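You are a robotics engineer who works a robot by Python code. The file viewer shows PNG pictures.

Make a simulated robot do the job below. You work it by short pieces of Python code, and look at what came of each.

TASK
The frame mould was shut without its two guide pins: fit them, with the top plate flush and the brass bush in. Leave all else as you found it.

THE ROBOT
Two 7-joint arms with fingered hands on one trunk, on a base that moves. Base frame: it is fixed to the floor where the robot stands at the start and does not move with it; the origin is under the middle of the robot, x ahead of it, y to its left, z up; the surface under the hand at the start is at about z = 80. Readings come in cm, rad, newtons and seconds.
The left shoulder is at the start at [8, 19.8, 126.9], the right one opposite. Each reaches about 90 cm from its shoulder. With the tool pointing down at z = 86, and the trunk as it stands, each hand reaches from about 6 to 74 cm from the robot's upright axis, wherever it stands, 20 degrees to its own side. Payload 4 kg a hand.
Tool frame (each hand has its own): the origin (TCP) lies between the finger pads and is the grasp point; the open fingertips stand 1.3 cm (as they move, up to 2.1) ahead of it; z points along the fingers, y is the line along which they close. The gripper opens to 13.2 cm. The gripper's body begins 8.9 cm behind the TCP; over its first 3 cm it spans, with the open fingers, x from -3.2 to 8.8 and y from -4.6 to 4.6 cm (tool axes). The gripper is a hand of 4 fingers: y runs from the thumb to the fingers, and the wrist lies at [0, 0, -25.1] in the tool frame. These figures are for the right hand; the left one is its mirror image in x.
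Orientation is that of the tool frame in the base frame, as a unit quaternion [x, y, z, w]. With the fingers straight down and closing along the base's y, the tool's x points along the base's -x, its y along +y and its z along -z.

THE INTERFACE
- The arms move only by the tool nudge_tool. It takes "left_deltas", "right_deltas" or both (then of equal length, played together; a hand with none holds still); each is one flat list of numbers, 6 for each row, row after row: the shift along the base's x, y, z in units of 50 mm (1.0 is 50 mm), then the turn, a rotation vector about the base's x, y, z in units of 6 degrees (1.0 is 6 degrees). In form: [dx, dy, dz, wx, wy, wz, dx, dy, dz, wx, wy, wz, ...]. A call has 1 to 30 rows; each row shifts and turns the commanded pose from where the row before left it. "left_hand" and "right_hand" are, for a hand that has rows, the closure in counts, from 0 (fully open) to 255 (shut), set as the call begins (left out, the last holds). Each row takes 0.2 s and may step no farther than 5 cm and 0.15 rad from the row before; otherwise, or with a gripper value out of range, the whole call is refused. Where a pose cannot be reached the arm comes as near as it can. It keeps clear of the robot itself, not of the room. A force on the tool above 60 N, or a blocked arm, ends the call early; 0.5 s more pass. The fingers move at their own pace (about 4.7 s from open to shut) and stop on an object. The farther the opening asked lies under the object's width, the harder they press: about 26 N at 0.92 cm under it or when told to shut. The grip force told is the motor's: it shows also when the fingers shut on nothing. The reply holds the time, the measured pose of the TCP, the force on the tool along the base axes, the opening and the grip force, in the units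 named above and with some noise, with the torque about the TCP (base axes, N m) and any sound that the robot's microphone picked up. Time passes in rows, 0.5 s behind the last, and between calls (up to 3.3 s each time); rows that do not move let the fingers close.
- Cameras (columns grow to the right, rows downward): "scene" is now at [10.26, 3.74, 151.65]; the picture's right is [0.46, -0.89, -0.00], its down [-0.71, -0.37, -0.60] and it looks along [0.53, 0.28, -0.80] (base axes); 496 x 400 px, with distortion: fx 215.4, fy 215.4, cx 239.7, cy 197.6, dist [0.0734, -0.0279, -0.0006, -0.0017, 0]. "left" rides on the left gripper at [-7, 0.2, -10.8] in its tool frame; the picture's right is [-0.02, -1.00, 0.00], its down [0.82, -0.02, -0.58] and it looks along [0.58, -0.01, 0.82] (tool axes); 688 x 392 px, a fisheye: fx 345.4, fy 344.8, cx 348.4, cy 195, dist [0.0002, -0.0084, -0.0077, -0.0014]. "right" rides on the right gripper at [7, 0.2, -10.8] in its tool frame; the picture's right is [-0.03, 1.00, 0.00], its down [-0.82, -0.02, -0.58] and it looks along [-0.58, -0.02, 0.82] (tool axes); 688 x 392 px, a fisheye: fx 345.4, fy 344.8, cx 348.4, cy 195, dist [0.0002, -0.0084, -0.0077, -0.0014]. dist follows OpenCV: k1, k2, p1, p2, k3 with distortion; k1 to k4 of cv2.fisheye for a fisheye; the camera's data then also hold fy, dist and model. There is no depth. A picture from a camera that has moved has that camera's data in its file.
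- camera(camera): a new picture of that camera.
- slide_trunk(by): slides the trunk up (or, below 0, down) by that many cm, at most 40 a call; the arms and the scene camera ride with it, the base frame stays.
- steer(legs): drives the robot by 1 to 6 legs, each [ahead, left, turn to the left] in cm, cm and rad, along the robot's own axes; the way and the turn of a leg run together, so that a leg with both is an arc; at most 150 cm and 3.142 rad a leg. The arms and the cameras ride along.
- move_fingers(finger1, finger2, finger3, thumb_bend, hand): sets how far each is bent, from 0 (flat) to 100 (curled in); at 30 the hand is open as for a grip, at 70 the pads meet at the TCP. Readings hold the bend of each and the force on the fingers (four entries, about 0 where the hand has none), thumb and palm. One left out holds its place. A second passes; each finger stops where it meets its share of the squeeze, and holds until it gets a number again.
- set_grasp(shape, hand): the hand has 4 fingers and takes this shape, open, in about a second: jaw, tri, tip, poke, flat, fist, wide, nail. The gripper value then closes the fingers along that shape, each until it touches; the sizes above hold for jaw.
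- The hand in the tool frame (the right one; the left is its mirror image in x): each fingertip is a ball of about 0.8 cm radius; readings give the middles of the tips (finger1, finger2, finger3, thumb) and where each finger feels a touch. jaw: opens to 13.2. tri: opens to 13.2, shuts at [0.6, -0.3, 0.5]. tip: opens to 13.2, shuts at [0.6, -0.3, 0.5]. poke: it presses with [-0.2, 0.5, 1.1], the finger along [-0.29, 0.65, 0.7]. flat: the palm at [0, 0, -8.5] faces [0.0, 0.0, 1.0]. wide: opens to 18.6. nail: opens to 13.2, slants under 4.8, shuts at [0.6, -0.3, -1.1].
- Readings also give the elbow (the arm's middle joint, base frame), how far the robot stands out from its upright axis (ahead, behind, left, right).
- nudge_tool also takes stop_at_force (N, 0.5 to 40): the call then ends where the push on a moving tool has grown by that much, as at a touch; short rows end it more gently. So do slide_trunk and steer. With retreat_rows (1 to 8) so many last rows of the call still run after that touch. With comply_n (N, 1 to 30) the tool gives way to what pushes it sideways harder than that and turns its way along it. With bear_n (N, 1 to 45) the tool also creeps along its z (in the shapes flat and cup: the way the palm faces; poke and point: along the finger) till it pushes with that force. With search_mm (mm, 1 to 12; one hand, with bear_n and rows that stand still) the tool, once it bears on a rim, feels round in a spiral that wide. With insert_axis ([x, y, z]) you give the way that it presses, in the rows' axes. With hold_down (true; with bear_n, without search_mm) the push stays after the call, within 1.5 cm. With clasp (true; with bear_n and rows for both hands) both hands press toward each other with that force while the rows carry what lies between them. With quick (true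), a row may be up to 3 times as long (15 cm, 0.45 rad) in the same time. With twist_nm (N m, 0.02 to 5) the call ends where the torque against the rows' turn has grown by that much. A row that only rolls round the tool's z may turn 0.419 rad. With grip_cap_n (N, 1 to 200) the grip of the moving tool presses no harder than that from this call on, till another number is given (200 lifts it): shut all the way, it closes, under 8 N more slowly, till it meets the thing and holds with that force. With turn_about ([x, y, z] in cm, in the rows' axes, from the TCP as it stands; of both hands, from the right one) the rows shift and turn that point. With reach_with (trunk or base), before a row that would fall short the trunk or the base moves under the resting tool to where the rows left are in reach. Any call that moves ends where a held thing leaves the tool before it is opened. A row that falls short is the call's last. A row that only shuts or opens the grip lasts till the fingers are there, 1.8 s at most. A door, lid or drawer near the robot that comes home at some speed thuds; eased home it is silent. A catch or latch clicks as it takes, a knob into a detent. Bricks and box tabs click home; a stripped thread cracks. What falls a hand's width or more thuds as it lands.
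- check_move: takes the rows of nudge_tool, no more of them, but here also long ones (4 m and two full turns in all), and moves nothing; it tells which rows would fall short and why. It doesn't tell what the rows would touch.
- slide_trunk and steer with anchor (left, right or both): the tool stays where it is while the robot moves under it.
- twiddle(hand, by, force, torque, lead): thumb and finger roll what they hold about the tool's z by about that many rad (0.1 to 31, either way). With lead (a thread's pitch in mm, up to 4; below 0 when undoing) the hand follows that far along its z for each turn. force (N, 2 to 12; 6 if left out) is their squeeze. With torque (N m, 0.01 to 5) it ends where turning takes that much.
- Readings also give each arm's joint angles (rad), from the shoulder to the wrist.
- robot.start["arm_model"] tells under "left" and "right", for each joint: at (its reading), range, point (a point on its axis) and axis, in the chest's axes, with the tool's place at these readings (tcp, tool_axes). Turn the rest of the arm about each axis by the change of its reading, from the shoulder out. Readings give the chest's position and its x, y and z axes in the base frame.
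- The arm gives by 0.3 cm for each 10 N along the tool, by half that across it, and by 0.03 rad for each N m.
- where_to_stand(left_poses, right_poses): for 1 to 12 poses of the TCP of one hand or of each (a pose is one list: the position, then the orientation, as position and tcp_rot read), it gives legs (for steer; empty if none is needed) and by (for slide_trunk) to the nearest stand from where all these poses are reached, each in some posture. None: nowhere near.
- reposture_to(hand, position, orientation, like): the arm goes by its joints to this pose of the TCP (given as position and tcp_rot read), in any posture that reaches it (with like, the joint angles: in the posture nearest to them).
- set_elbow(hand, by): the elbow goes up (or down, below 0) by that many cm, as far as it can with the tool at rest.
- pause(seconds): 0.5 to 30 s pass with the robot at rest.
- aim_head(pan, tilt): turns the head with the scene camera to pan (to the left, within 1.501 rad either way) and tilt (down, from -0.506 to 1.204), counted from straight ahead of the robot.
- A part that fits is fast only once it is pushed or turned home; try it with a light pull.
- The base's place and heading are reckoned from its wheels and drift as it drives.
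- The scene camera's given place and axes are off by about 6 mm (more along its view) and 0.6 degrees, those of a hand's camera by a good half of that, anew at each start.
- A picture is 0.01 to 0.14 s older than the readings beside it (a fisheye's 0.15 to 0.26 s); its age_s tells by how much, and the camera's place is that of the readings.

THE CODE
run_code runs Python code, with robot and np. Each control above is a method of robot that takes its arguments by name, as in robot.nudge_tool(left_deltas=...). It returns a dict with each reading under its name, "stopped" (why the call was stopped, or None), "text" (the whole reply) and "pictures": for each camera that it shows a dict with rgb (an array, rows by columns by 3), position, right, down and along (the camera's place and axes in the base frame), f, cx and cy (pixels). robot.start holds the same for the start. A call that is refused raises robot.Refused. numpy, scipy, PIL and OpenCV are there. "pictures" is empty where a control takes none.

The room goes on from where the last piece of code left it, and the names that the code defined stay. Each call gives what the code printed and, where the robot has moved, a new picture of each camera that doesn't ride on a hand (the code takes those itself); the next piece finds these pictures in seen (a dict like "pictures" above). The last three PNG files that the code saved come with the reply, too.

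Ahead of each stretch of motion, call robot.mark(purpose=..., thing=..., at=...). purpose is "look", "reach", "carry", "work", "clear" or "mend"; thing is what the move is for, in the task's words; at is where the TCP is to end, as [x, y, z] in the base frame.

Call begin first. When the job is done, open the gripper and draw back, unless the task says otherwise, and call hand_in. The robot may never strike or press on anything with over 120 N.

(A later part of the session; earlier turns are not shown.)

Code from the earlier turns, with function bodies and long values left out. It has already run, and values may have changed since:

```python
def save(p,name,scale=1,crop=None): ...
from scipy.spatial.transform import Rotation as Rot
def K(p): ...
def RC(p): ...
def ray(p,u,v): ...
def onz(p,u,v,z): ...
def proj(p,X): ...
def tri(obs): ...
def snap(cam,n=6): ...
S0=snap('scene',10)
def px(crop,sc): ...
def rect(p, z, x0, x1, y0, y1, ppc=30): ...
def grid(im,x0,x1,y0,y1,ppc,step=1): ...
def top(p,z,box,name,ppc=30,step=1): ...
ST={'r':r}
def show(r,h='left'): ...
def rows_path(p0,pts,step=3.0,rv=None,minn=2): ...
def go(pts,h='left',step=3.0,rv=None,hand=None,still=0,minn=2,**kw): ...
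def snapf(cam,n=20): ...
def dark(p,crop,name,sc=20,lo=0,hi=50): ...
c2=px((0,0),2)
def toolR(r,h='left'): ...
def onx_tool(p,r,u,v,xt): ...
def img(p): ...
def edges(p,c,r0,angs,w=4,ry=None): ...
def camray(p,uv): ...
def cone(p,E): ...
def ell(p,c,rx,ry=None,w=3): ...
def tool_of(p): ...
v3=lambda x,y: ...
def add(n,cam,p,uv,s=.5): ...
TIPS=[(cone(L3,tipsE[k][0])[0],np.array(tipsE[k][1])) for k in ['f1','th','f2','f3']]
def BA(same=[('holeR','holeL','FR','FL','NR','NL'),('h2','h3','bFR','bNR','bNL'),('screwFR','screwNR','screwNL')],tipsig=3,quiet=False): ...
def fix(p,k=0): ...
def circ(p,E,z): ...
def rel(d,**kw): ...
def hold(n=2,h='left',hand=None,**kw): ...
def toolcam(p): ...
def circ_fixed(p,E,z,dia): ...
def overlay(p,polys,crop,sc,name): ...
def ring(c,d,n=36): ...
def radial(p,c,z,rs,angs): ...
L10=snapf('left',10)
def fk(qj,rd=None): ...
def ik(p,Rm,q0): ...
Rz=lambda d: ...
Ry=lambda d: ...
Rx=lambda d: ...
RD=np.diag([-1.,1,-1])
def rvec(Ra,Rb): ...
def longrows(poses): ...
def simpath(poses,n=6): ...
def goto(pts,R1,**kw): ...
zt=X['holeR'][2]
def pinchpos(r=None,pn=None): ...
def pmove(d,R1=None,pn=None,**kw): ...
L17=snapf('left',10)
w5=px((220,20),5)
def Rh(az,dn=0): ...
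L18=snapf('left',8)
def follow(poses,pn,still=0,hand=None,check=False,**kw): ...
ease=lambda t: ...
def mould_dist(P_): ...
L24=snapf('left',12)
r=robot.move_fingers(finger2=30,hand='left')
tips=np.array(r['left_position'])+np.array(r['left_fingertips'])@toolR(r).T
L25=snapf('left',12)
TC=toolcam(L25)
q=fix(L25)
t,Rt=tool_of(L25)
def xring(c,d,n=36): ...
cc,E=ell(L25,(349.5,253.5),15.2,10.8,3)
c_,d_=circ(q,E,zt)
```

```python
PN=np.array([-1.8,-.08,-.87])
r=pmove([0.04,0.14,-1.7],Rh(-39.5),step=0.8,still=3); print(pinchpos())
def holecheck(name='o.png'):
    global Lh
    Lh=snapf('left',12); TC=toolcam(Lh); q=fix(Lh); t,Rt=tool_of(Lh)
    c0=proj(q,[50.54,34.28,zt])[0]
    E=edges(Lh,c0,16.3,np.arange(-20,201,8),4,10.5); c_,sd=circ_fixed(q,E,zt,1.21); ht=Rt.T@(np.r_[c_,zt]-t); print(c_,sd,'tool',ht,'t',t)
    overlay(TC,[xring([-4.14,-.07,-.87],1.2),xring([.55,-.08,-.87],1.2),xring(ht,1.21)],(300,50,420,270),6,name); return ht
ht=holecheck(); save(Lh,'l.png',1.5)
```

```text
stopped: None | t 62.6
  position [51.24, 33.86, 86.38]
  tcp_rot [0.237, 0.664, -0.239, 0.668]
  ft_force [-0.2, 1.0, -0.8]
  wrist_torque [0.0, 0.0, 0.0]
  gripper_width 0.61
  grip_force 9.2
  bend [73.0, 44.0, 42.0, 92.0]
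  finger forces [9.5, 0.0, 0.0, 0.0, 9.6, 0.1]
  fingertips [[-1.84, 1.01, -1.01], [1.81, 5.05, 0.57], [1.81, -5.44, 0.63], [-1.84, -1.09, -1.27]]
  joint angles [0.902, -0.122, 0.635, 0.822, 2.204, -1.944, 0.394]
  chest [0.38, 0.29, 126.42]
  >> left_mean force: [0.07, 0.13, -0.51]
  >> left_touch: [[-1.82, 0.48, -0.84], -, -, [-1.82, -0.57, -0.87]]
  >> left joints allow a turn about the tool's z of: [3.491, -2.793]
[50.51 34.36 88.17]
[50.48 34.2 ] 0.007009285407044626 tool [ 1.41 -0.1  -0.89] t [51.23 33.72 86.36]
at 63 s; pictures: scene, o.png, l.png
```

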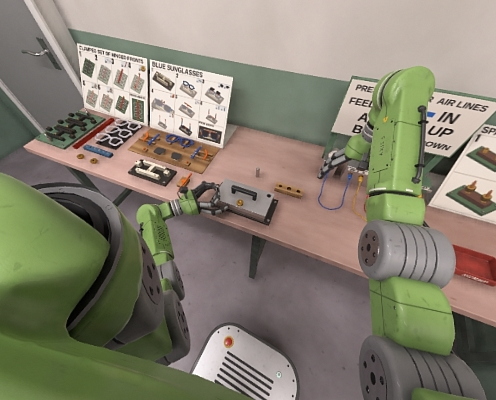

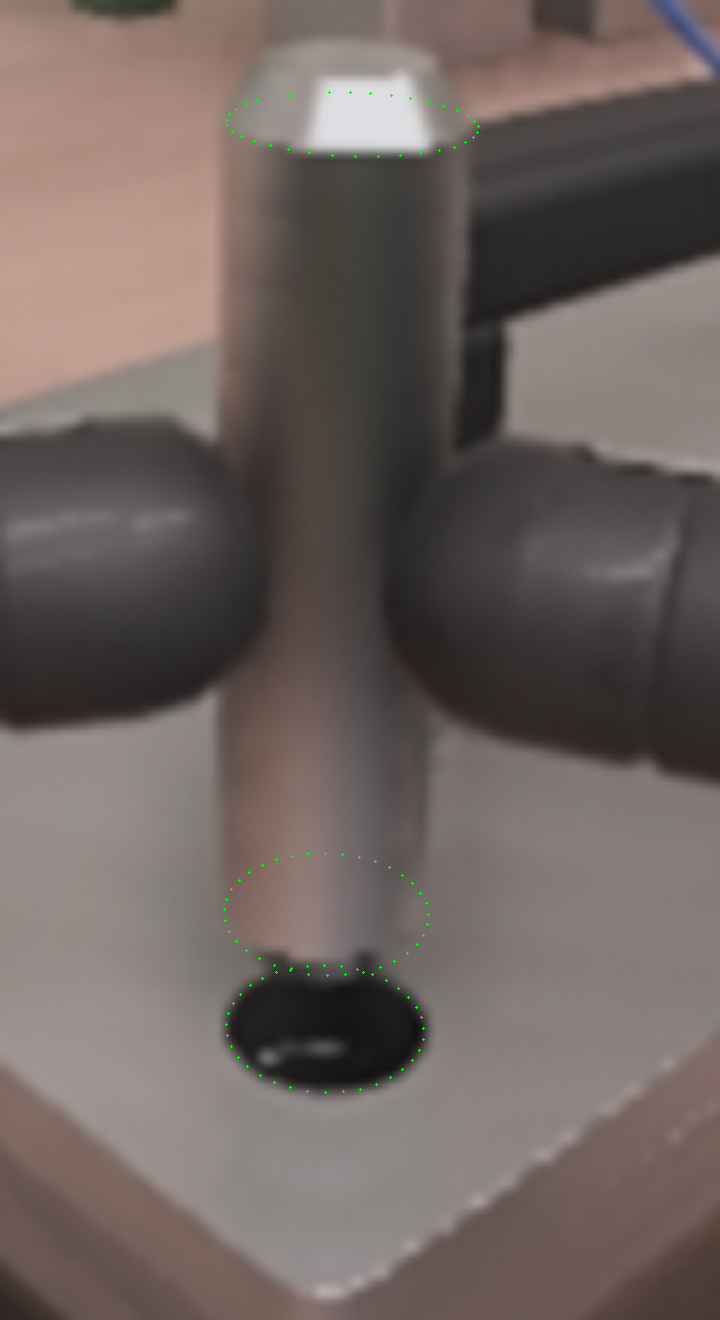

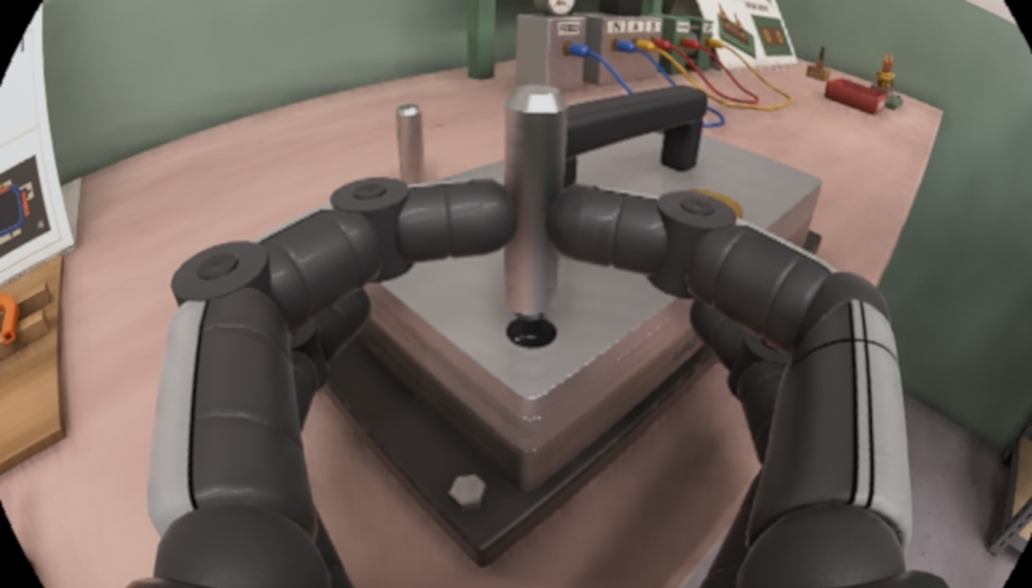

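```python
Rt=toolR(ST['r']); d=Rt@np.array([0,-.05,-.08]); p0=np.array(ST['r']['left_position'])
r=go([p0+d+[0,0,-.3],p0+d+[0,0,-2.0]],step=0.35,stop_at_force=6,still=2); print(pinchpos())
L26=snapf('left',8); save(L26,'l.png',1.5); save(L26,'l2.png',5,(220,50,490,300))
```

```text
stopped: None | t 64.8
  position [51.19, 33.86, 84.3]
  tcp_rot [0.239, 0.664, -0.24, 0.667]
  ft_force [0.6, -0.7, -0.7]
  wrist_torque [0.0, -0.06, -0.02]
  gripper_width 0.6
  grip_force 9.1
  bend [73.0, 44.0, 42.0, 92.0]
  finger forces [8.6, 0.0, 0.0, 0.0, 9.3, 0.0]
  fingertips [[-1.84, 1.01, -1.01], [1.81, 5.05, 0.57], [1.81, -5.44, 0.63], [-1.84, -1.09, -1.27]]
  joint angles [0.904, -0.07, 0.576, 0.764, 2.203, -1.948, 0.33]
  chest [0.38, 0.27, 126.42]
  >> left_mean force: [-0.17, -0.71, -0.26]
  >> left_touch: [[-1.85, 0.48, -0.68], -, -, [-1.78, -0.56, -0.86]]
  >> left joints allow a turn about the tool's z of: [3.316, -2.793]
[50.46 34.36 86.1 ]
at 65 s; pictures: scene, l.png, l2.png
```

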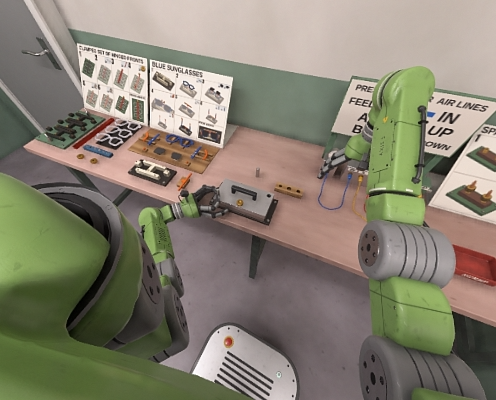

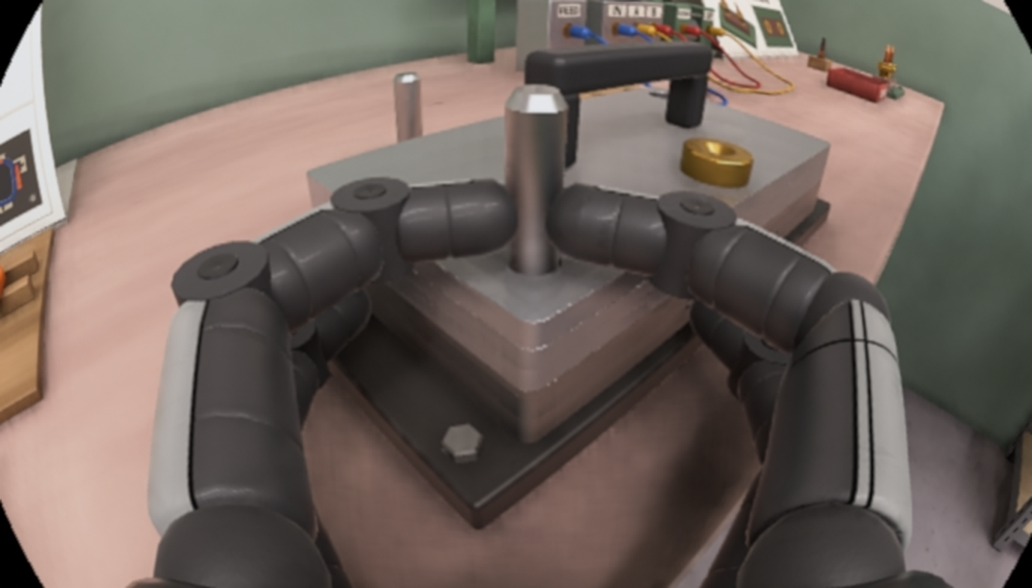

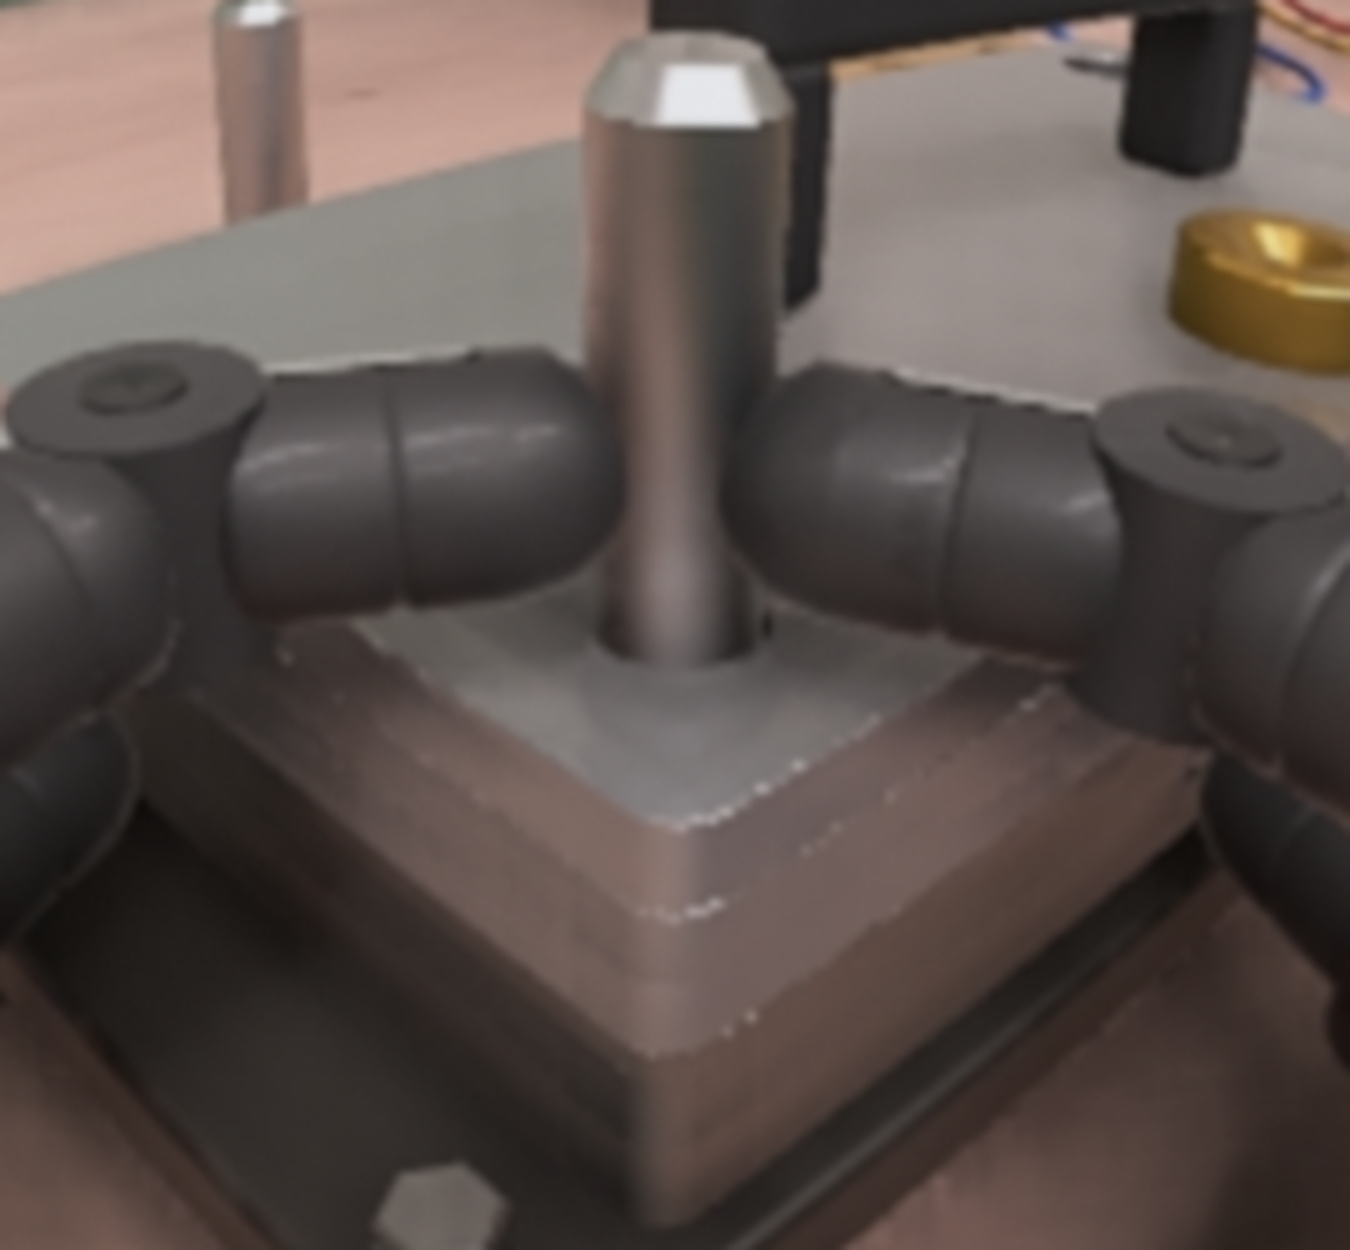

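```python
robot.mark(purpose='clear',thing='thin guide pin',at=[51.2,33.9,84.3])
r=robot.move_fingers(finger1=58,thumb_bend=55,hand='left'); show(r)
r=robot.pause(seconds=0.5); show(r)
L27=snapf('left',8); save(L27,'l.png',1.5); save(L27,'l2.png',5,(220,50,490,300))
```

```text
stopped: None | t 66.1
  position [51.19, 33.89, 84.32]
  tcp_rot [0.239, 0.663, -0.24, 0.667]
  ft_force [-0.2, -0.2, 0.3]
  wrist_torque [-0.01, 0.0, -0.01]
  gripper_width 3.35
  grip_force 0.0
  bend [70.0, 39.0, 36.0, 54.0]
  finger forces [0.1, 0.1, 0.0, 0.1, 0.0, 0.0]
  fingertips [[-1.81, 1.53, -0.65], [1.8, 5.88, 0.71], [1.74, -6.36, 0.61], [-1.76, -3.2, 0.43]]
  joint angles [0.904, -0.07, 0.576, 0.764, 2.203, -1.948, 0.332]
  chest [0.37, 0.29, 126.42]
  >> left_mean force: [-0.33, -0.12, -0.15]
stopped: None | t 66.6
  position [51.18, 33.89, 84.32]
  tcp_rot [0.239, 0.663, -0.24, 0.668]
  ft_force [0.5, 1.1, 0.3]
  wrist_torque [0.02, 0.02, 0.01]
  gripper_width 3.66
  grip_force 0.0
  bend [67.0, 37.0, 33.0, 55.0]
  finger forces [0.1, 0.1, 0.0, 0.0, 0.0, 0.0]
  fingertips [[-1.81, 1.88, -0.36], [1.86, 6.16, 0.79], [1.76, -6.85, 0.61], [-1.81, -3.29, 0.58]]
  joint angles [0.904, -0.07, 0.576, 0.764, 2.203, -1.948, 0.332]
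  chest [0.37, 0.29, 126.42]
  >> left_mean force: [-0.27, -0.06, 0.12]
at 67 s; pictures: scene, l.png, l2.png
```

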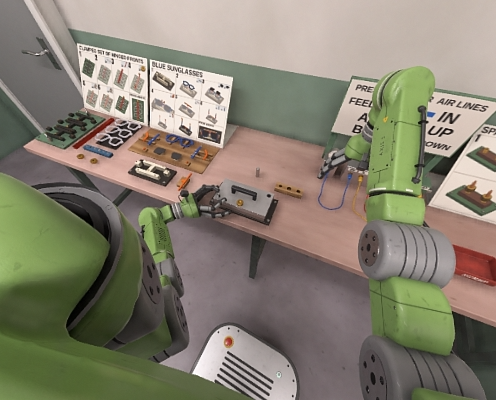

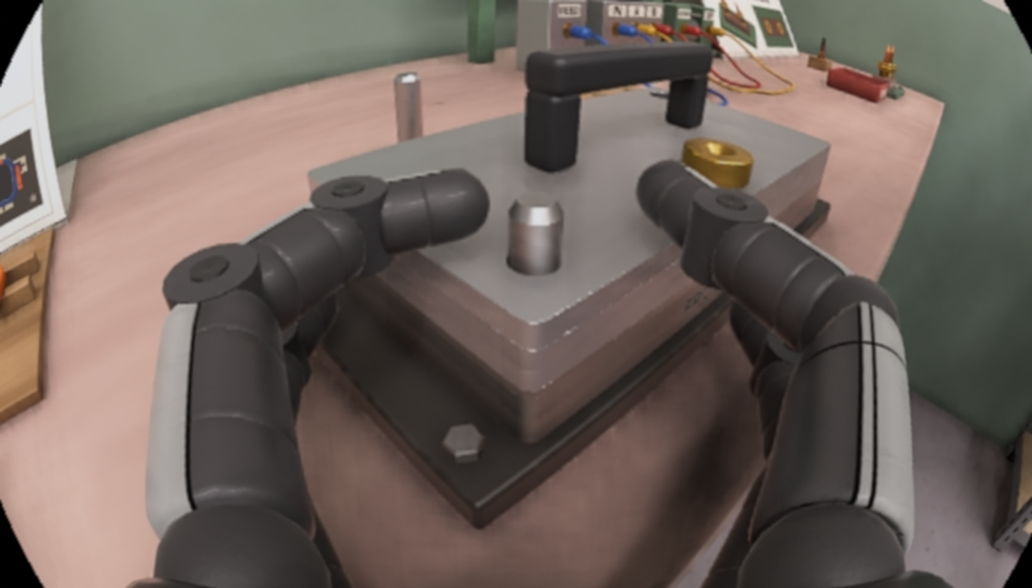

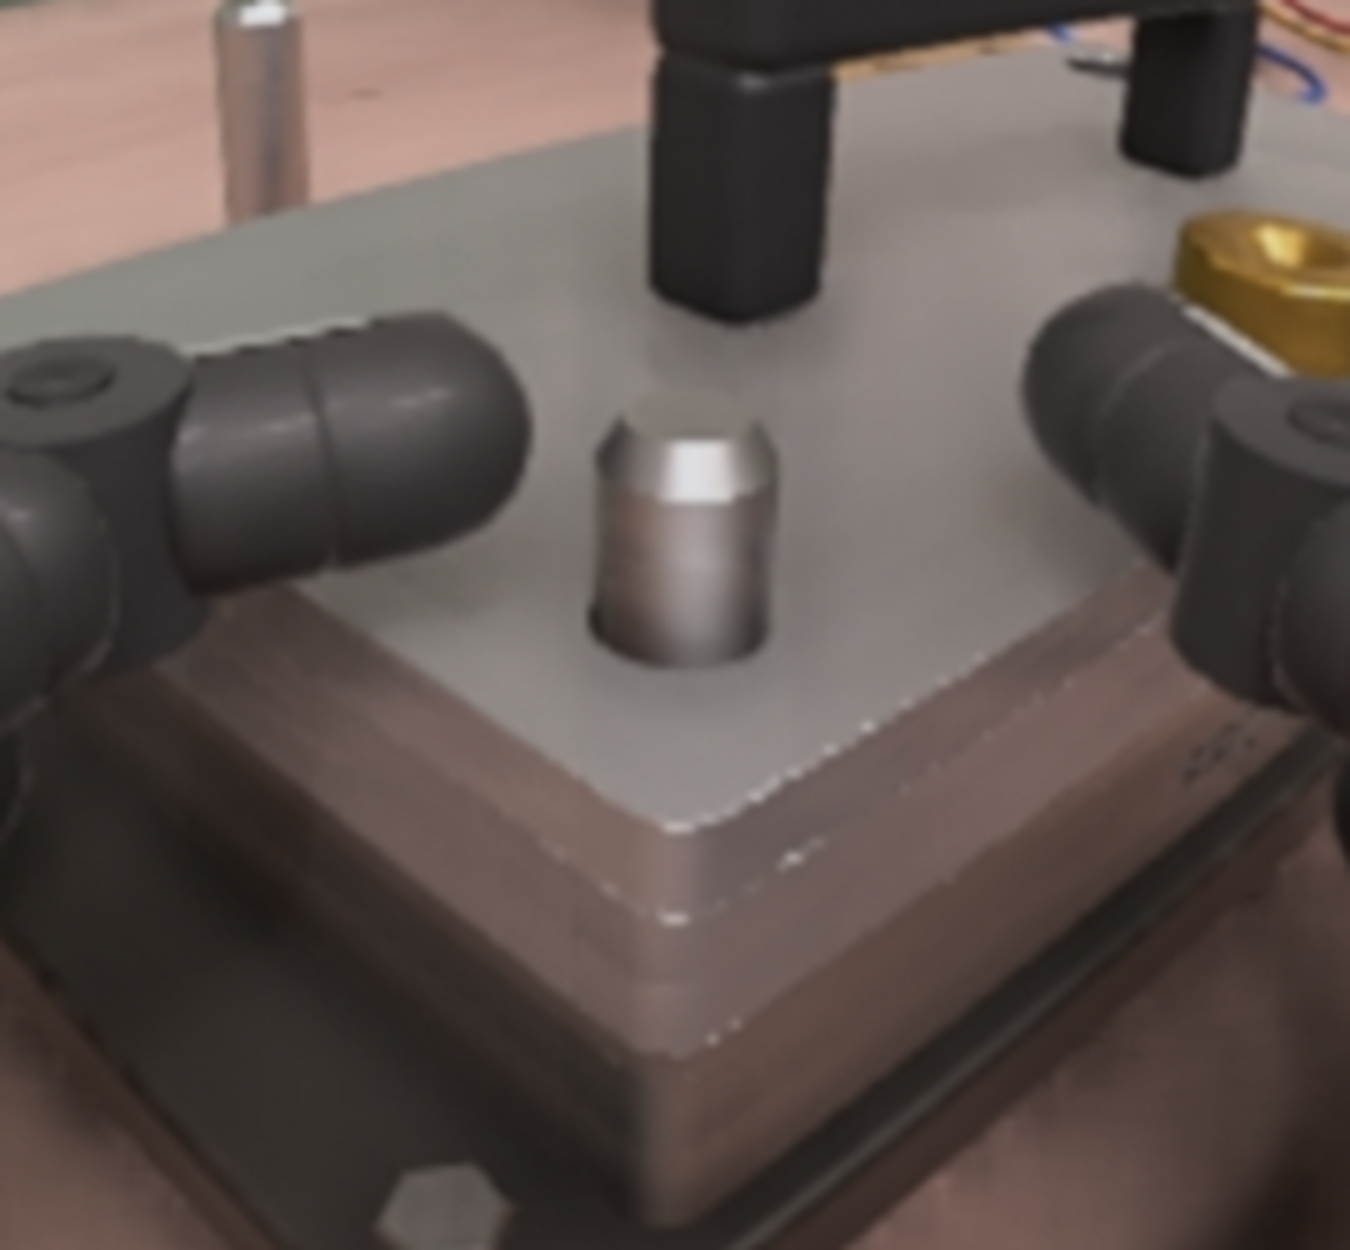

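```python
w5b=px((220,50),5); q=fix(L27)
def zat(p,uv,xy):
    d=ray(p,*uv); o=p['position']; s=((np.array(xy)-o[:2])@d[:2])/(d[:2]@d[:2]); return o[2]+s*d[2]
f0=onz(q,*w5b(680,667),zt); dirn=(f0-q['position'])[:2]; dirn/=np.linalg.norm(dirn); cen=f0[:2]+.61*dirn; print(cen)
print('shoulder',zat(q,w5b(686,503),f0[:2])-zt,'top',zat(q,w5b(688,439),cen-.43*dirn)-zt)
k0=onz(q,*w5b(678,828),zt)
for v in (918,1058,1225): print(zat(q,w5b(672,v),k0[:2])-zt)
print(tri([(q,*w5b(1230,235))]+[(fix(L10),*px((250,0),4)(820,371))]))
top(S0,80,(40,100,-25,65),'t.png',13,5)
```

```text
[50.48 34.3 ]
shoulder 1.1944252320135718 top 1.5403516617309236
-0.6838180075144749
-1.8817227145064521
-3.6085875079130147
(array([51.52, 25.75, 85.96]), [0.35, 0.35])
at 67 s; pictures: t.png
```

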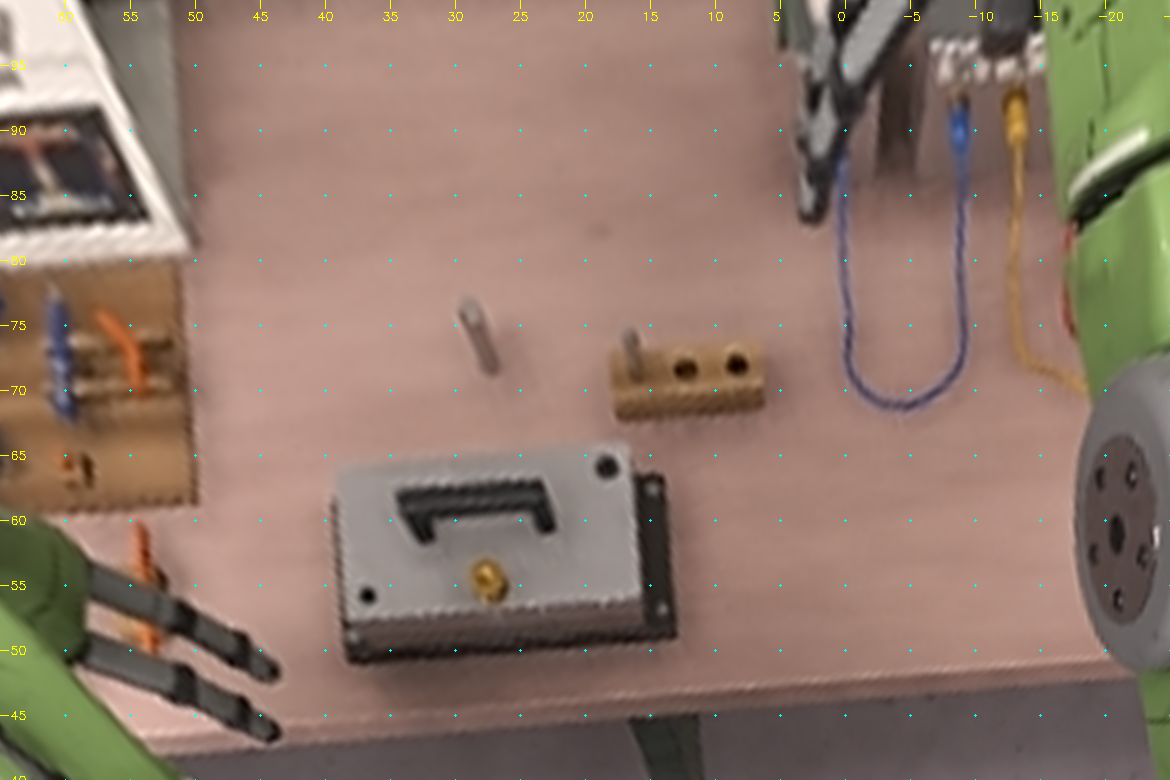

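```python
Rt=toolR(ST['r']); pinL=np.array([50.47,34.35,zt+1.54])
tgt=pinL+[0,0,1.5]-Rt@np.array([1.8,2.5,-1.1])
robot.mark(purpose='reach',thing='thin guide pin',at=[float(x) for x in tgt])
r=rel([0,0,4.3],step=2.0)
p0=np.array(r['left_position'])
r=go([[p0[0],p0[1],tgt[2]-.2],tgt],hand=189,minn=12,still=3)
L28=snapf('left',8); save(L28,'l.png',1.5)
tips=np.array(r['left_position'])+np.array(r['left_fingertips'])@toolR(r).T; print(tips)
```

```text
stopped: None | t 67.7
  position [51.1, 33.9, 88.67]
  tcp_rot [0.239, 0.664, -0.24, 0.666]
  ft_force [-0.1, -0.5, -1.0]
  wrist_torque [-0.01, 0.03, -0.01]
  gripper_width 4.28
  grip_force 0.0
  bend [61.0, 31.0, 25.0, 55.0]
  finger forces [0.0, 0.1, 0.0, 0.1, 0.1, 0.1]
  fingertips [[-1.74, 2.56, 0.34], [1.78, 7.28, 0.54], [1.85, -7.89, 0.29], [-1.81, -3.29, 0.58]]
  joint angles [0.906, -0.171, 0.693, 0.885, 2.206, -1.95, 0.469]
  chest [0.37, 0.28, 126.42]
  >> left joints allow a turn about the tool's z of: [3.491, -2.793]
stopped: None | t 70.8
  position [49.81, 31.65, 89.77]
  tcp_rot [0.239, 0.663, -0.24, 0.667]
  ft_force [0.4, -0.2, -0.5]
  wrist_torque [-0.04, -0.01, 0.0]
  gripper_width 3.3
  grip_force 0.1
  bend [64.0, 64.0, 64.0, 49.0]
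  finger forces [0.0, 0.0, 0.0, 0.1, 0.0, 0.0]
  fingertips [[-1.77, 2.47, -1.11], [1.78, 2.52, -1.13], [1.76, -2.54, -1.1], [-1.76, -2.51, -0.97]]
  joint angles [0.899, -0.297, 0.752, 0.993, 2.204, -1.937, 0.506]
  chest [0.36, 0.27, 126.42]
  >> left_mean force: [0.0, -0.03, 0.22]
  >> left joints allow a turn about the tool's z of: [3.491, -2.618]
[[50.52 34.27 91.53]
 [50.55 34.31 87.98]
 [47.35 30.39 88.  ]
 [47.45 30.34 91.52]]
at 71 s; pictures: scene, l.png
```

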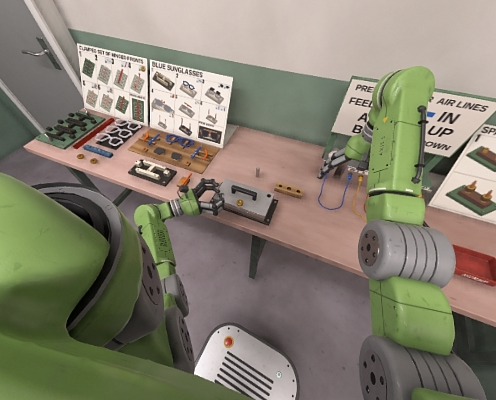

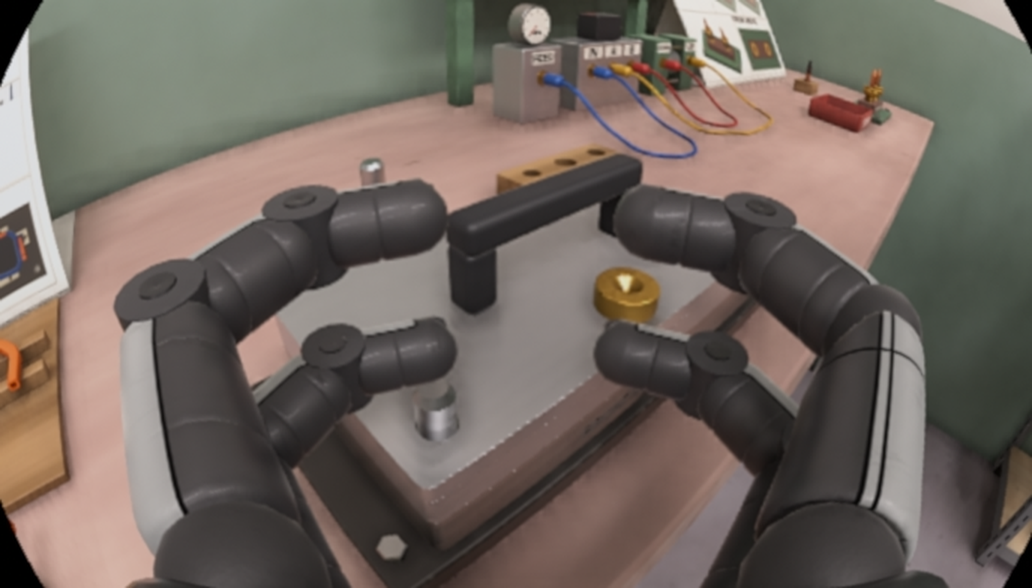

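```python
p0=np.array(ST['r']['left_position'])
robot.mark(purpose='work',thing='thin guide pin',at=[float(x) for x in p0+[0,0,-1.1]])
r=rel([-0.05,0,-1.8],step=0.3,stop_at_force=15,still=2)
L29=snapf('left',8); save(L29,'l.png',1.5)
tips=np.array(r['left_position'])+np.array(r['left_fingertips'])@toolR(r).T; print(tips)
```

```text
stopped: stopped in row 10 (left hand): the force on the tool changed by as much as was asked; the commanded pose now lies on the row's line, as far along as the tool got | t 73.4
  position [49.92, 31.84, 88.75]
  tcp_rot [0.246, 0.661, -0.23, 0.67]
  ft_force [-1.7, -0.5, 4.2]
  wrist_torque [0.07, -0.03, 0.01]
  gripper_width 3.31
  grip_force 0.1
  bend [64.0, 65.0, 64.0, 49.0]
  finger forces [0.1, 4.1, 0.0, 0.0, 0.0, 0.0]
  fingertips [[-1.77, 2.47, -1.11], [1.84, 2.36, -1.17], [1.76, -2.54, -1.1], [-1.76, -2.51, -0.97]]
  joint angles [0.897, -0.271, 0.724, 0.969, 2.201, -1.932, 0.452]
  chest [0.22, 0.14, 126.59]
  >> left_mean force: [-1.09, -0.15, 14.99]
  >> left_touch: [-, [2.43, 2.55, -1.1], -, -]
  >> left joints allow a turn about the tool's z of: [3.491, -2.793]
  >> stopped in row 10 (left hand): the force on the tool changed by as much as was asked; the commanded pose now lies on the row's line, as far along as the tool got
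[[50.59 34.42 90.58]
 [50.55 34.44 86.97]
 [47.49 30.6  86.92]
 [47.54 30.48 90.44]]
at 73 s; pictures: scene, l.png
```

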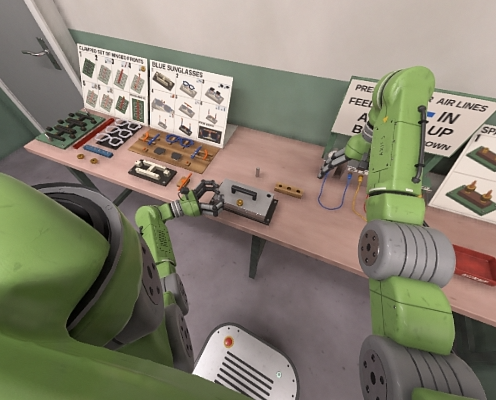

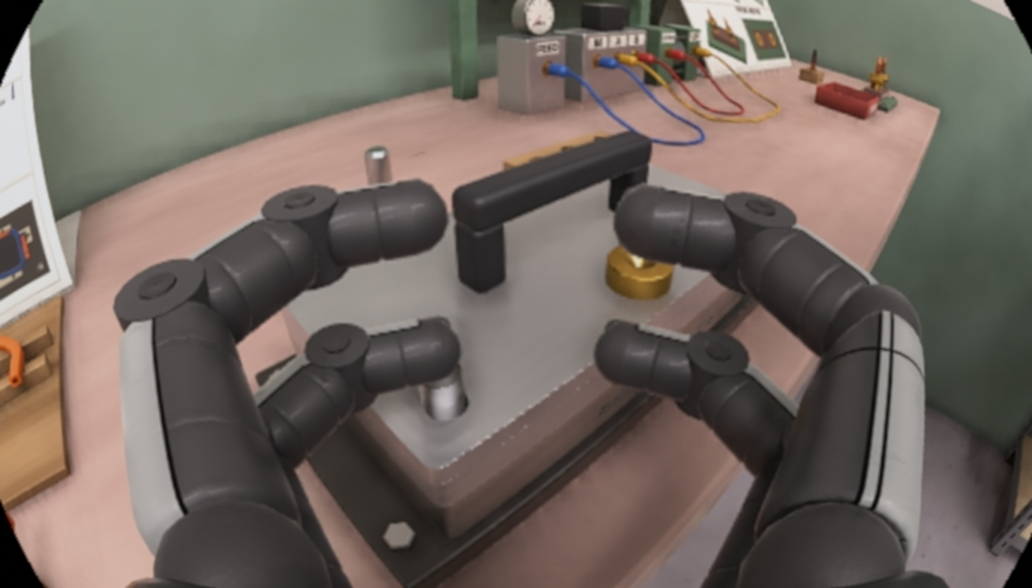

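```python
Rh2=lambda az,dn:Rz(az)@Ry(dn-90)@RD
RA=Rh2(-180,105); PN=np.array([-1.8,0,-1.1])
FING=np.array([[x,s*y,z] for x in (-1.8,1.8) for s in (-1,1) for y,z in [(2.5,-1.1),(4.4,-1.7),(6,-4),(3.5,-8.5)]]+[[-8.8,0,-8.9]])
pa=pinchpos(); pb=np.array([70.55,26.9,88.3]); R0_=toolR(ST['r']); rv=rvec(R0_,RA); print(np.degrees(np.linalg.norm(rv)),rv)
poses=[]
for t in np.linspace(0,1,29)[1:]:
    e=ease(t); er=0.6*t+0.4*(0.5-0.5*np.cos(np.pi*t)); R1=Rot.from_rotvec(rv*er).as_matrix()@R0_
    p1=pa+(pb-pa)*e+[0,0,5.0*np.sin(np.pi*t**.8)]; poses.append((p1,R1))
cl=[float(round(mould_dist(p1+(FING-PN)@R1.T).min(),1)) for p1,R1 in poses]; print(cl)
print([float(round((p1+(FING-PN)@R1.T)[:,2].min(),1)) for p1,R1 in poses])
follow(poses+[(pb-[0,0,4.2],RA)],PN,check=True)
qj=np.array(ST['r']['left_joint angles'])
for i,(p1,R1) in enumerate(poses):
    qj,e=ik(p1-R1@PN,R1,qj)
    if i%4==3: print(qj,round(e,2),fk(qj)[2][3],fk(qj)[2][5])
```

```text
155.2914232891755 [ 2.08 -0.72 -1.58]
[3.1, 3.6, 4.0, 4.3, 3.9, 3.3, 2.8, 2.5, 2.5, 2.4, 2.6, 2.9, 3.5, 3.5, 4.0, 4.7, 5.7, 6.4, 6.6, 6.9, 7.5, 8.0, 8.6, 9.2, 9.0, 8.7, 8.4, 8.2]
[87.6, 88.1, 88.5, 88.8, 89.1, 89.3, 89.4, 89.6, 89.7, 89.9, 90.0, 90.0, 90.1, 90.2, 90.3, 90.4, 90.5, 90.6, 90.6, 90.7, 90.6, 90.4, 90.1, 89.8, 89.4, 89.0, 88.7, 88.3]
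every row is in reach
left fingertips at the last pose, as now bent (base frame): [[70.6, 24.3, 83.9], [74.0, 24.5, 84.9], [74.0, 29.4, 84.9], [70.6, 29.3, 83.8]]
[ 0.84 -0.12  0.74  0.93  2.18 -2.07  0.43] 0.0 [14.95 27.64 98.31] [35.22 50.32 93.91]
[ 0.75  0.1   0.7   0.84  2.11 -2.23  0.32] 0.0 [ 19.87  30.89 100.85] [42.34 51.81 99.47]
[ 0.62  0.37  0.6   0.76  1.93 -2.34  0.11] 0.0 [ 25.71  32.58 104.4 ] [ 50.63  50.53 105.55]
[ 0.48  0.61  0.44  0.74  1.63 -2.33 -0.2 ] 0.0 [ 30.98  31.72 107.63] [ 58.11  45.79 110.8 ]
[ 0.33  0.77  0.28  0.78  1.26 -2.22 -0.54] 0.0 [ 34.45  28.92 109.37] [ 63.21  38.84 113.67]
[ 0.21  0.84  0.17  0.82  0.9  -2.05 -0.86] 0.0 [ 35.86  25.68 109.42] [ 65.63  31.98 113.74]
[ 0.12  0.83  0.11  0.87  0.63 -1.88 -1.09] 0.0 [ 35.79  23.19 108.31] [ 66.07  26.91 111.99]
at 73 s; pictures: scene
```

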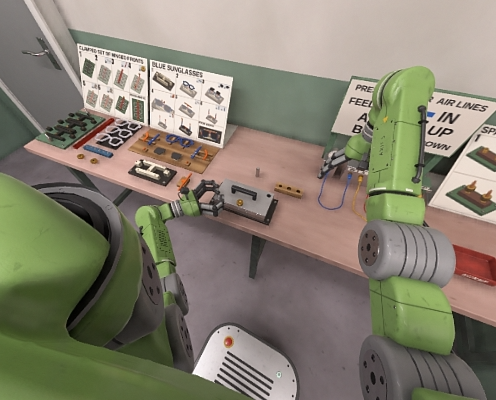

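```python
robot.mark(purpose='reach',thing='thick guide pin',at=[float(x) for x in np.array([70.55,26.9,84.1])-RA@PN])
poses=[(p1+[0,0,1.0*np.sin(np.pi*((i+1)/28)**.6)],R1) for i,(p1,R1) in enumerate(poses)]
r=follow(poses,PN,still=2); print(pinchpos())
L30=snapf('left',12); L30['r']=r; save(L30,'l.png',2); save(L30,'l2.png',6,(270,70,440,220))
```

```text
stopped: None | t 79.7
  position [72.48, 26.83, 87.51]
  tcp_rot [0.992, 0.002, 0.128, -0.002]
  ft_force [-0.3, 0.0, -0.1]
  wrist_torque [-0.01, 0.02, 0.02]
  gripper_width 3.45
  grip_force 0.0
  bend [64.0, 64.0, 64.0, 49.0]
  finger forces [0.0, 0.1, 0.1, 0.1, 0.1, 0.0]
  fingertips [[-1.77, 2.47, -1.11], [1.75, 2.5, -1.08], [1.76, -2.54, -1.1], [-1.76, -2.51, -0.97]]
  joint angles [0.12, 0.803, 0.131, 0.897, 0.644, -1.911, -1.066]
  chest [0.41, 0.24, 126.53]
  >> left_mean force: [0.09, 0.39, 0.29]
  >> left joints allow a turn about the tool's z of: [1.92, -4.189]
[70.46 26.82 88.12]
at 80 s; pictures: scene, l.png, l2.png
```

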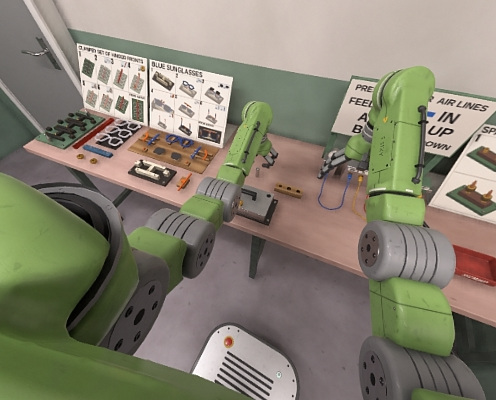

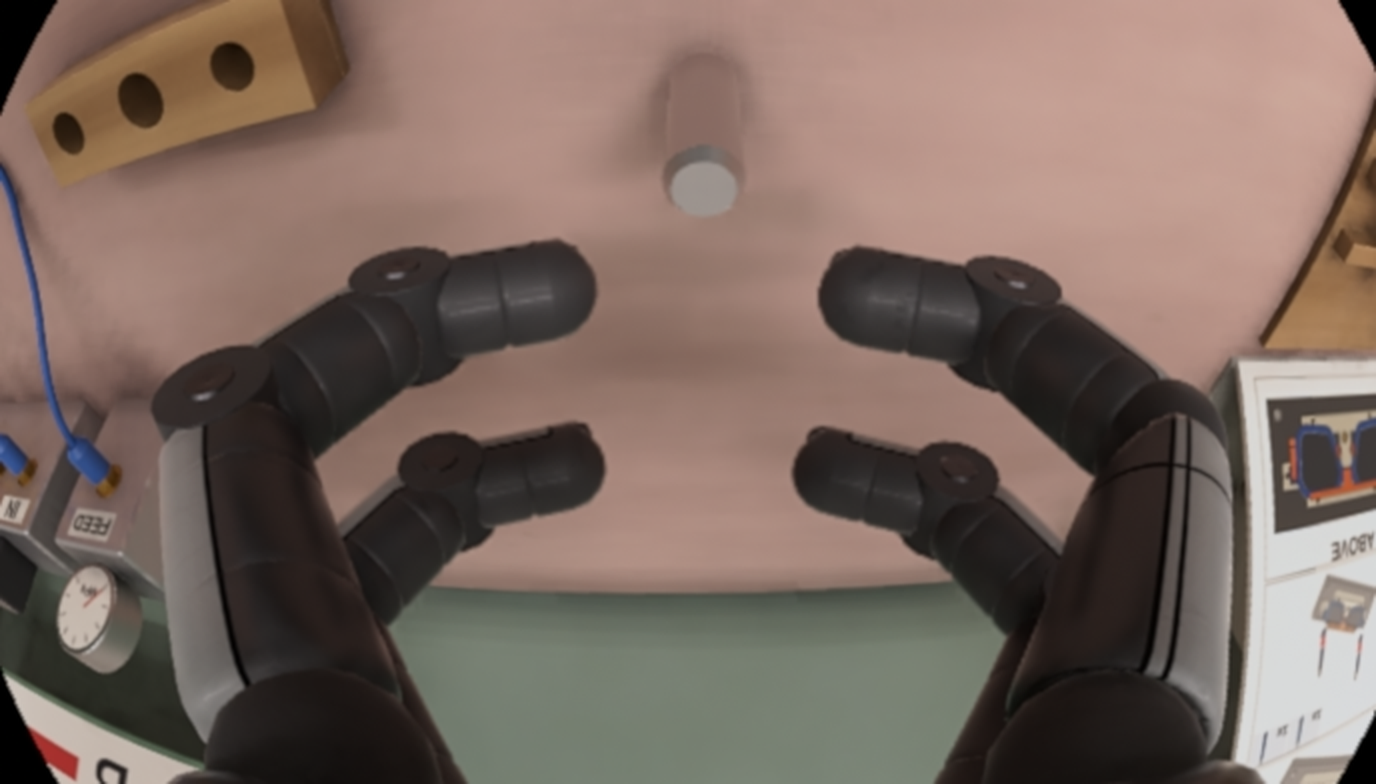

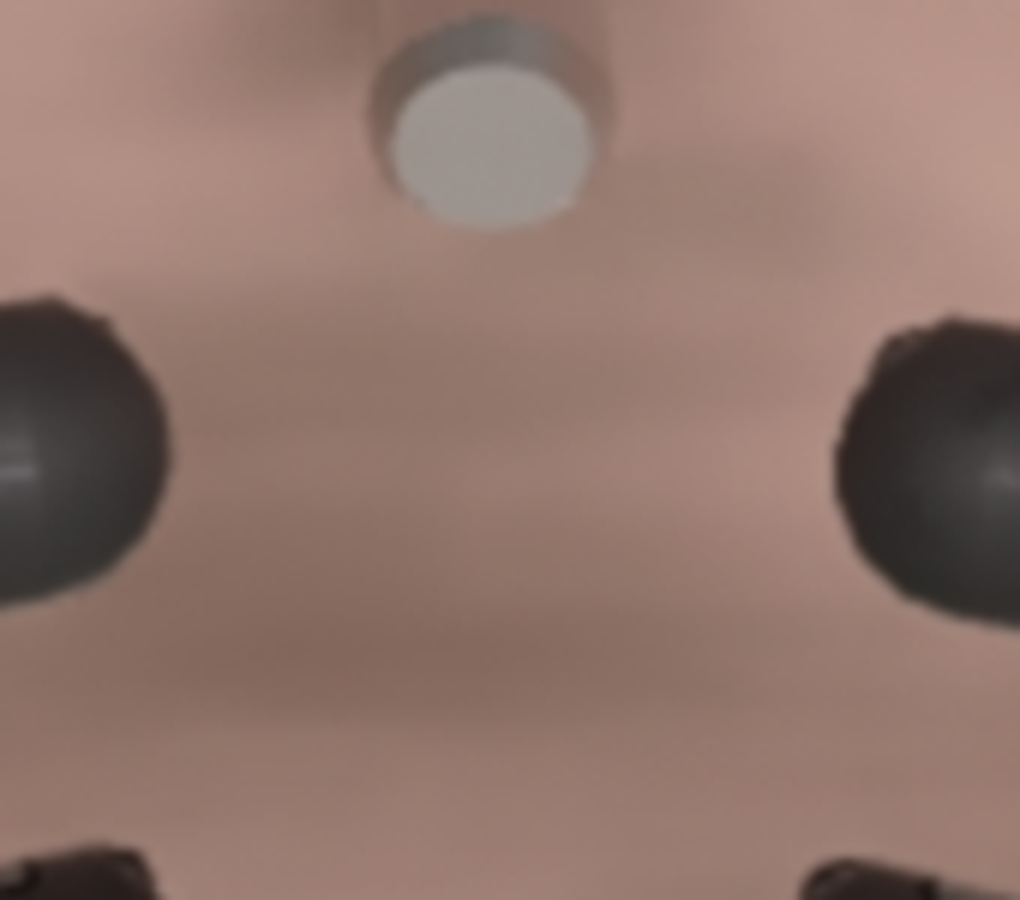

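```python
cc,EA=ell(L30,(351.7,94),16.6,13.8,2.5); add('pinA','L',L30,cc,.4)
cc,E=ell(L30,c2(141,100),11,13.5,3); add('h2','L',L30,cc,.6)
cc,E=ell(L30,c2(68,133),7.5,10.5,3); add('h3','L',L30,cc,.6)
cc,E=ell(L25,(349.5,253.5),15.2,10.8,3); add('holeL','L',L25,cc-[0,.4],.4)
cc,E=ell(L25,(316.3,349.5),10.5,9.5,3); add('screwNL','L',L25,cc,.7)
add('pinA','L',L25,w5b(158,203),.8)
for nm,c_,r0,angs,T in [('f1',w5(335,630),24.5,np.arange(-35,70,6),(-1.8,2.06,-1.1)),('th',w5(1000,640),24.5,np.arange(110,215,6),(-1.8,-2.08,-1.1)),('f2',w5(380,1070),20.5,np.arange(-35,70,6),(1.8,2.03,-1.1)),('f3',w5(932,1085),20.5,np.arange(110,215,6),(1.8,-2.1,-1.1))]:
    TIPS.append((cone(L17,edges(L17,c_,r0,angs,3))[0],np.array(T)))
C,X=BA(); zt=X['holeR'][2]
q=fix(L30); t,Rt=tool_of(L30); print('pinch',t+Rt@PN)
c_,d_=circ(q,EA,X['pinA'][2]); print(c_,d_)
w6b=px((270,70),6); TC=toolcam(L30); print('ball mid',onz(TC,*w6b(503,460),-1.1))
Eb=edges(L30,c2(704,88),17.5,np.arange(200,341,8),2.5,17); print([(z,circ_fixed(q,Eb,z,1.6)) for z in (X['pinA'][2]-4.9,)])
print(robot.check_move(left_deltas=[0.]*6)['text'])
```

```text
cost 46.41206347289173
[[ 0.05  0.09  0.29 -0.41 -0.41 -0.24]
 [-0.44 -0.16  0.02 -0.03 -0.19 -0.2 ]
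 [-0.03  0.2   0.06 -0.26 -0.05  0.36]]
FL [59.69 36.49 84.94] [0.05 0.05 0.04]
FR [61.31 15.52 84.94] [0.05 0.05 0.04]
NL [48.7  35.75 84.94] [0.07 0.07 0.04]
NR [50.3  14.73 84.94] [0.06 0.07 0.04]
bFR [70.72  6.29 82.2 ] [0.06 0.08 0.06]
bNL [66.51 17.2  82.2 ] [0.06 0.06 0.06]
bNR [67.38  6.01 82.2 ] [0.07 0.08 0.06]
h2 [68.66 11.76 82.19] [0.03 0.04 0.05]
h3 [68.94  7.97 82.2 ] [0.03 0.05 0.05]
holeL [50.53 34.17 84.94] [0.03 0.03 0.03]
holeR [59.51 17.09 84.94] [0.03 0.03 0.03]
pinA [70.62 26.79 85.15] [0.03 0.03 0.05]
pinB [68.31 15.31 85.52] [0.08 0.03 0.2 ]
screwFR [60.41 14.36 81.64] [0.05 0.04 0.06]
screwNL [49.58 36.91 81.64] [0.04 0.03 0.05]
screwNR [51.43 13.72 81.63] [0.1  0.06 0.06]
[('pinA', 'L', 1.9), ('FL', 'L', 1.6), ('screwNL', 'L', 2.8)]
pinch [70.62 26.85 88.05]
[70.63 26.8 ] 1.2368616450612515
ball mid [-1.79 -0.03 -1.1 ]
[(np.float64(80.24682007575599), (array([70.65, 26.75]), np.float64(0.018220729229844114)))]
every row is in reach
left fingertips at the last pose, as now bent (base frame): [[70.6, 24.3, 88.1], [74.0, 24.4, 89.0], [74.0, 29.4, 89.0], [70.6, 29.3, 88.0]]
at 80 s; pictures: scene
```

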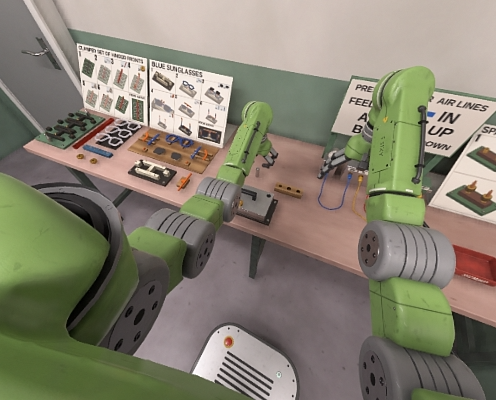

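```python
r=rel([0.0,-0.08,-4.0],step=1.4,still=2,hand=200); print(pinchpos())
L31=snapf('left',12); L31['r']=r; q=fix(L31); t,Rt=tool_of(L31); print('pinch',t+Rt@PN)
c0=proj(q,X['pinA'])[0]; cc,EA=ell(L31,tuple(c0),21.3,14.5,4.5); print(c0,cc)
for z in (85.05,85.15,85.25): print(z,circ(q,EA,z))
Eb=edges(L31,tuple(proj(q,X['pinA']-[0,0,4.9])[0]),19.5,np.arange(200,341,8),3.5,17.5); print(circ_fixed(q,Eb,80.25,1.6))
overlay(q,[ring(X['pinA'],1.24),ring(X['pinA']-[0,0,4.9],1.6)],(270,30,440,200),6,'o.png')
```

```text
stopped: None | t 80.9
  position [72.57, 26.78, 83.49]
  tcp_rot [0.992, 0.002, 0.127, 0.0]
  ft_force [0.8, -0.2, 0.6]
  wrist_torque [-0.01, 0.0, 0.02]
  gripper_width 2.77
  grip_force 0.0
  bend [67.0, 67.0, 67.0, 50.0]
  finger forces [0.0, 0.0, 0.0, 0.0, 0.0, 0.0]
  fingertips [[-1.85, 2.24, -1.05], [1.84, 2.1, -1.06], [1.82, -2.14, -1.06], [-1.76, -2.34, -1.13]]
  joint angles [0.119, 0.819, 0.063, 0.836, 0.571, -1.758, -1.141]
  chest [0.41, 0.24, 126.53]
  >> left_mean force: [-0.22, 0.0, -0.11]
  >> left joints allow a turn about the tool's z of: [1.745, -4.189]
[70.55 26.77 84.1 ]
pinch [70.68 26.88 84.17]
[349.69 167.07] [351.35 170.71]
85.05 (array([70.9 , 26.85]), np.float64(1.3023247363043382))
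85.15 (array([70.8 , 26.85]), np.float64(1.2839164451811675))
85.25 (array([70.69, 26.84]), np.float64(1.2655081540522906))
(array([70.57, 26.77]), np.float64(0.05223314509028731))
at 81 s; pictures: scene, o.png
```

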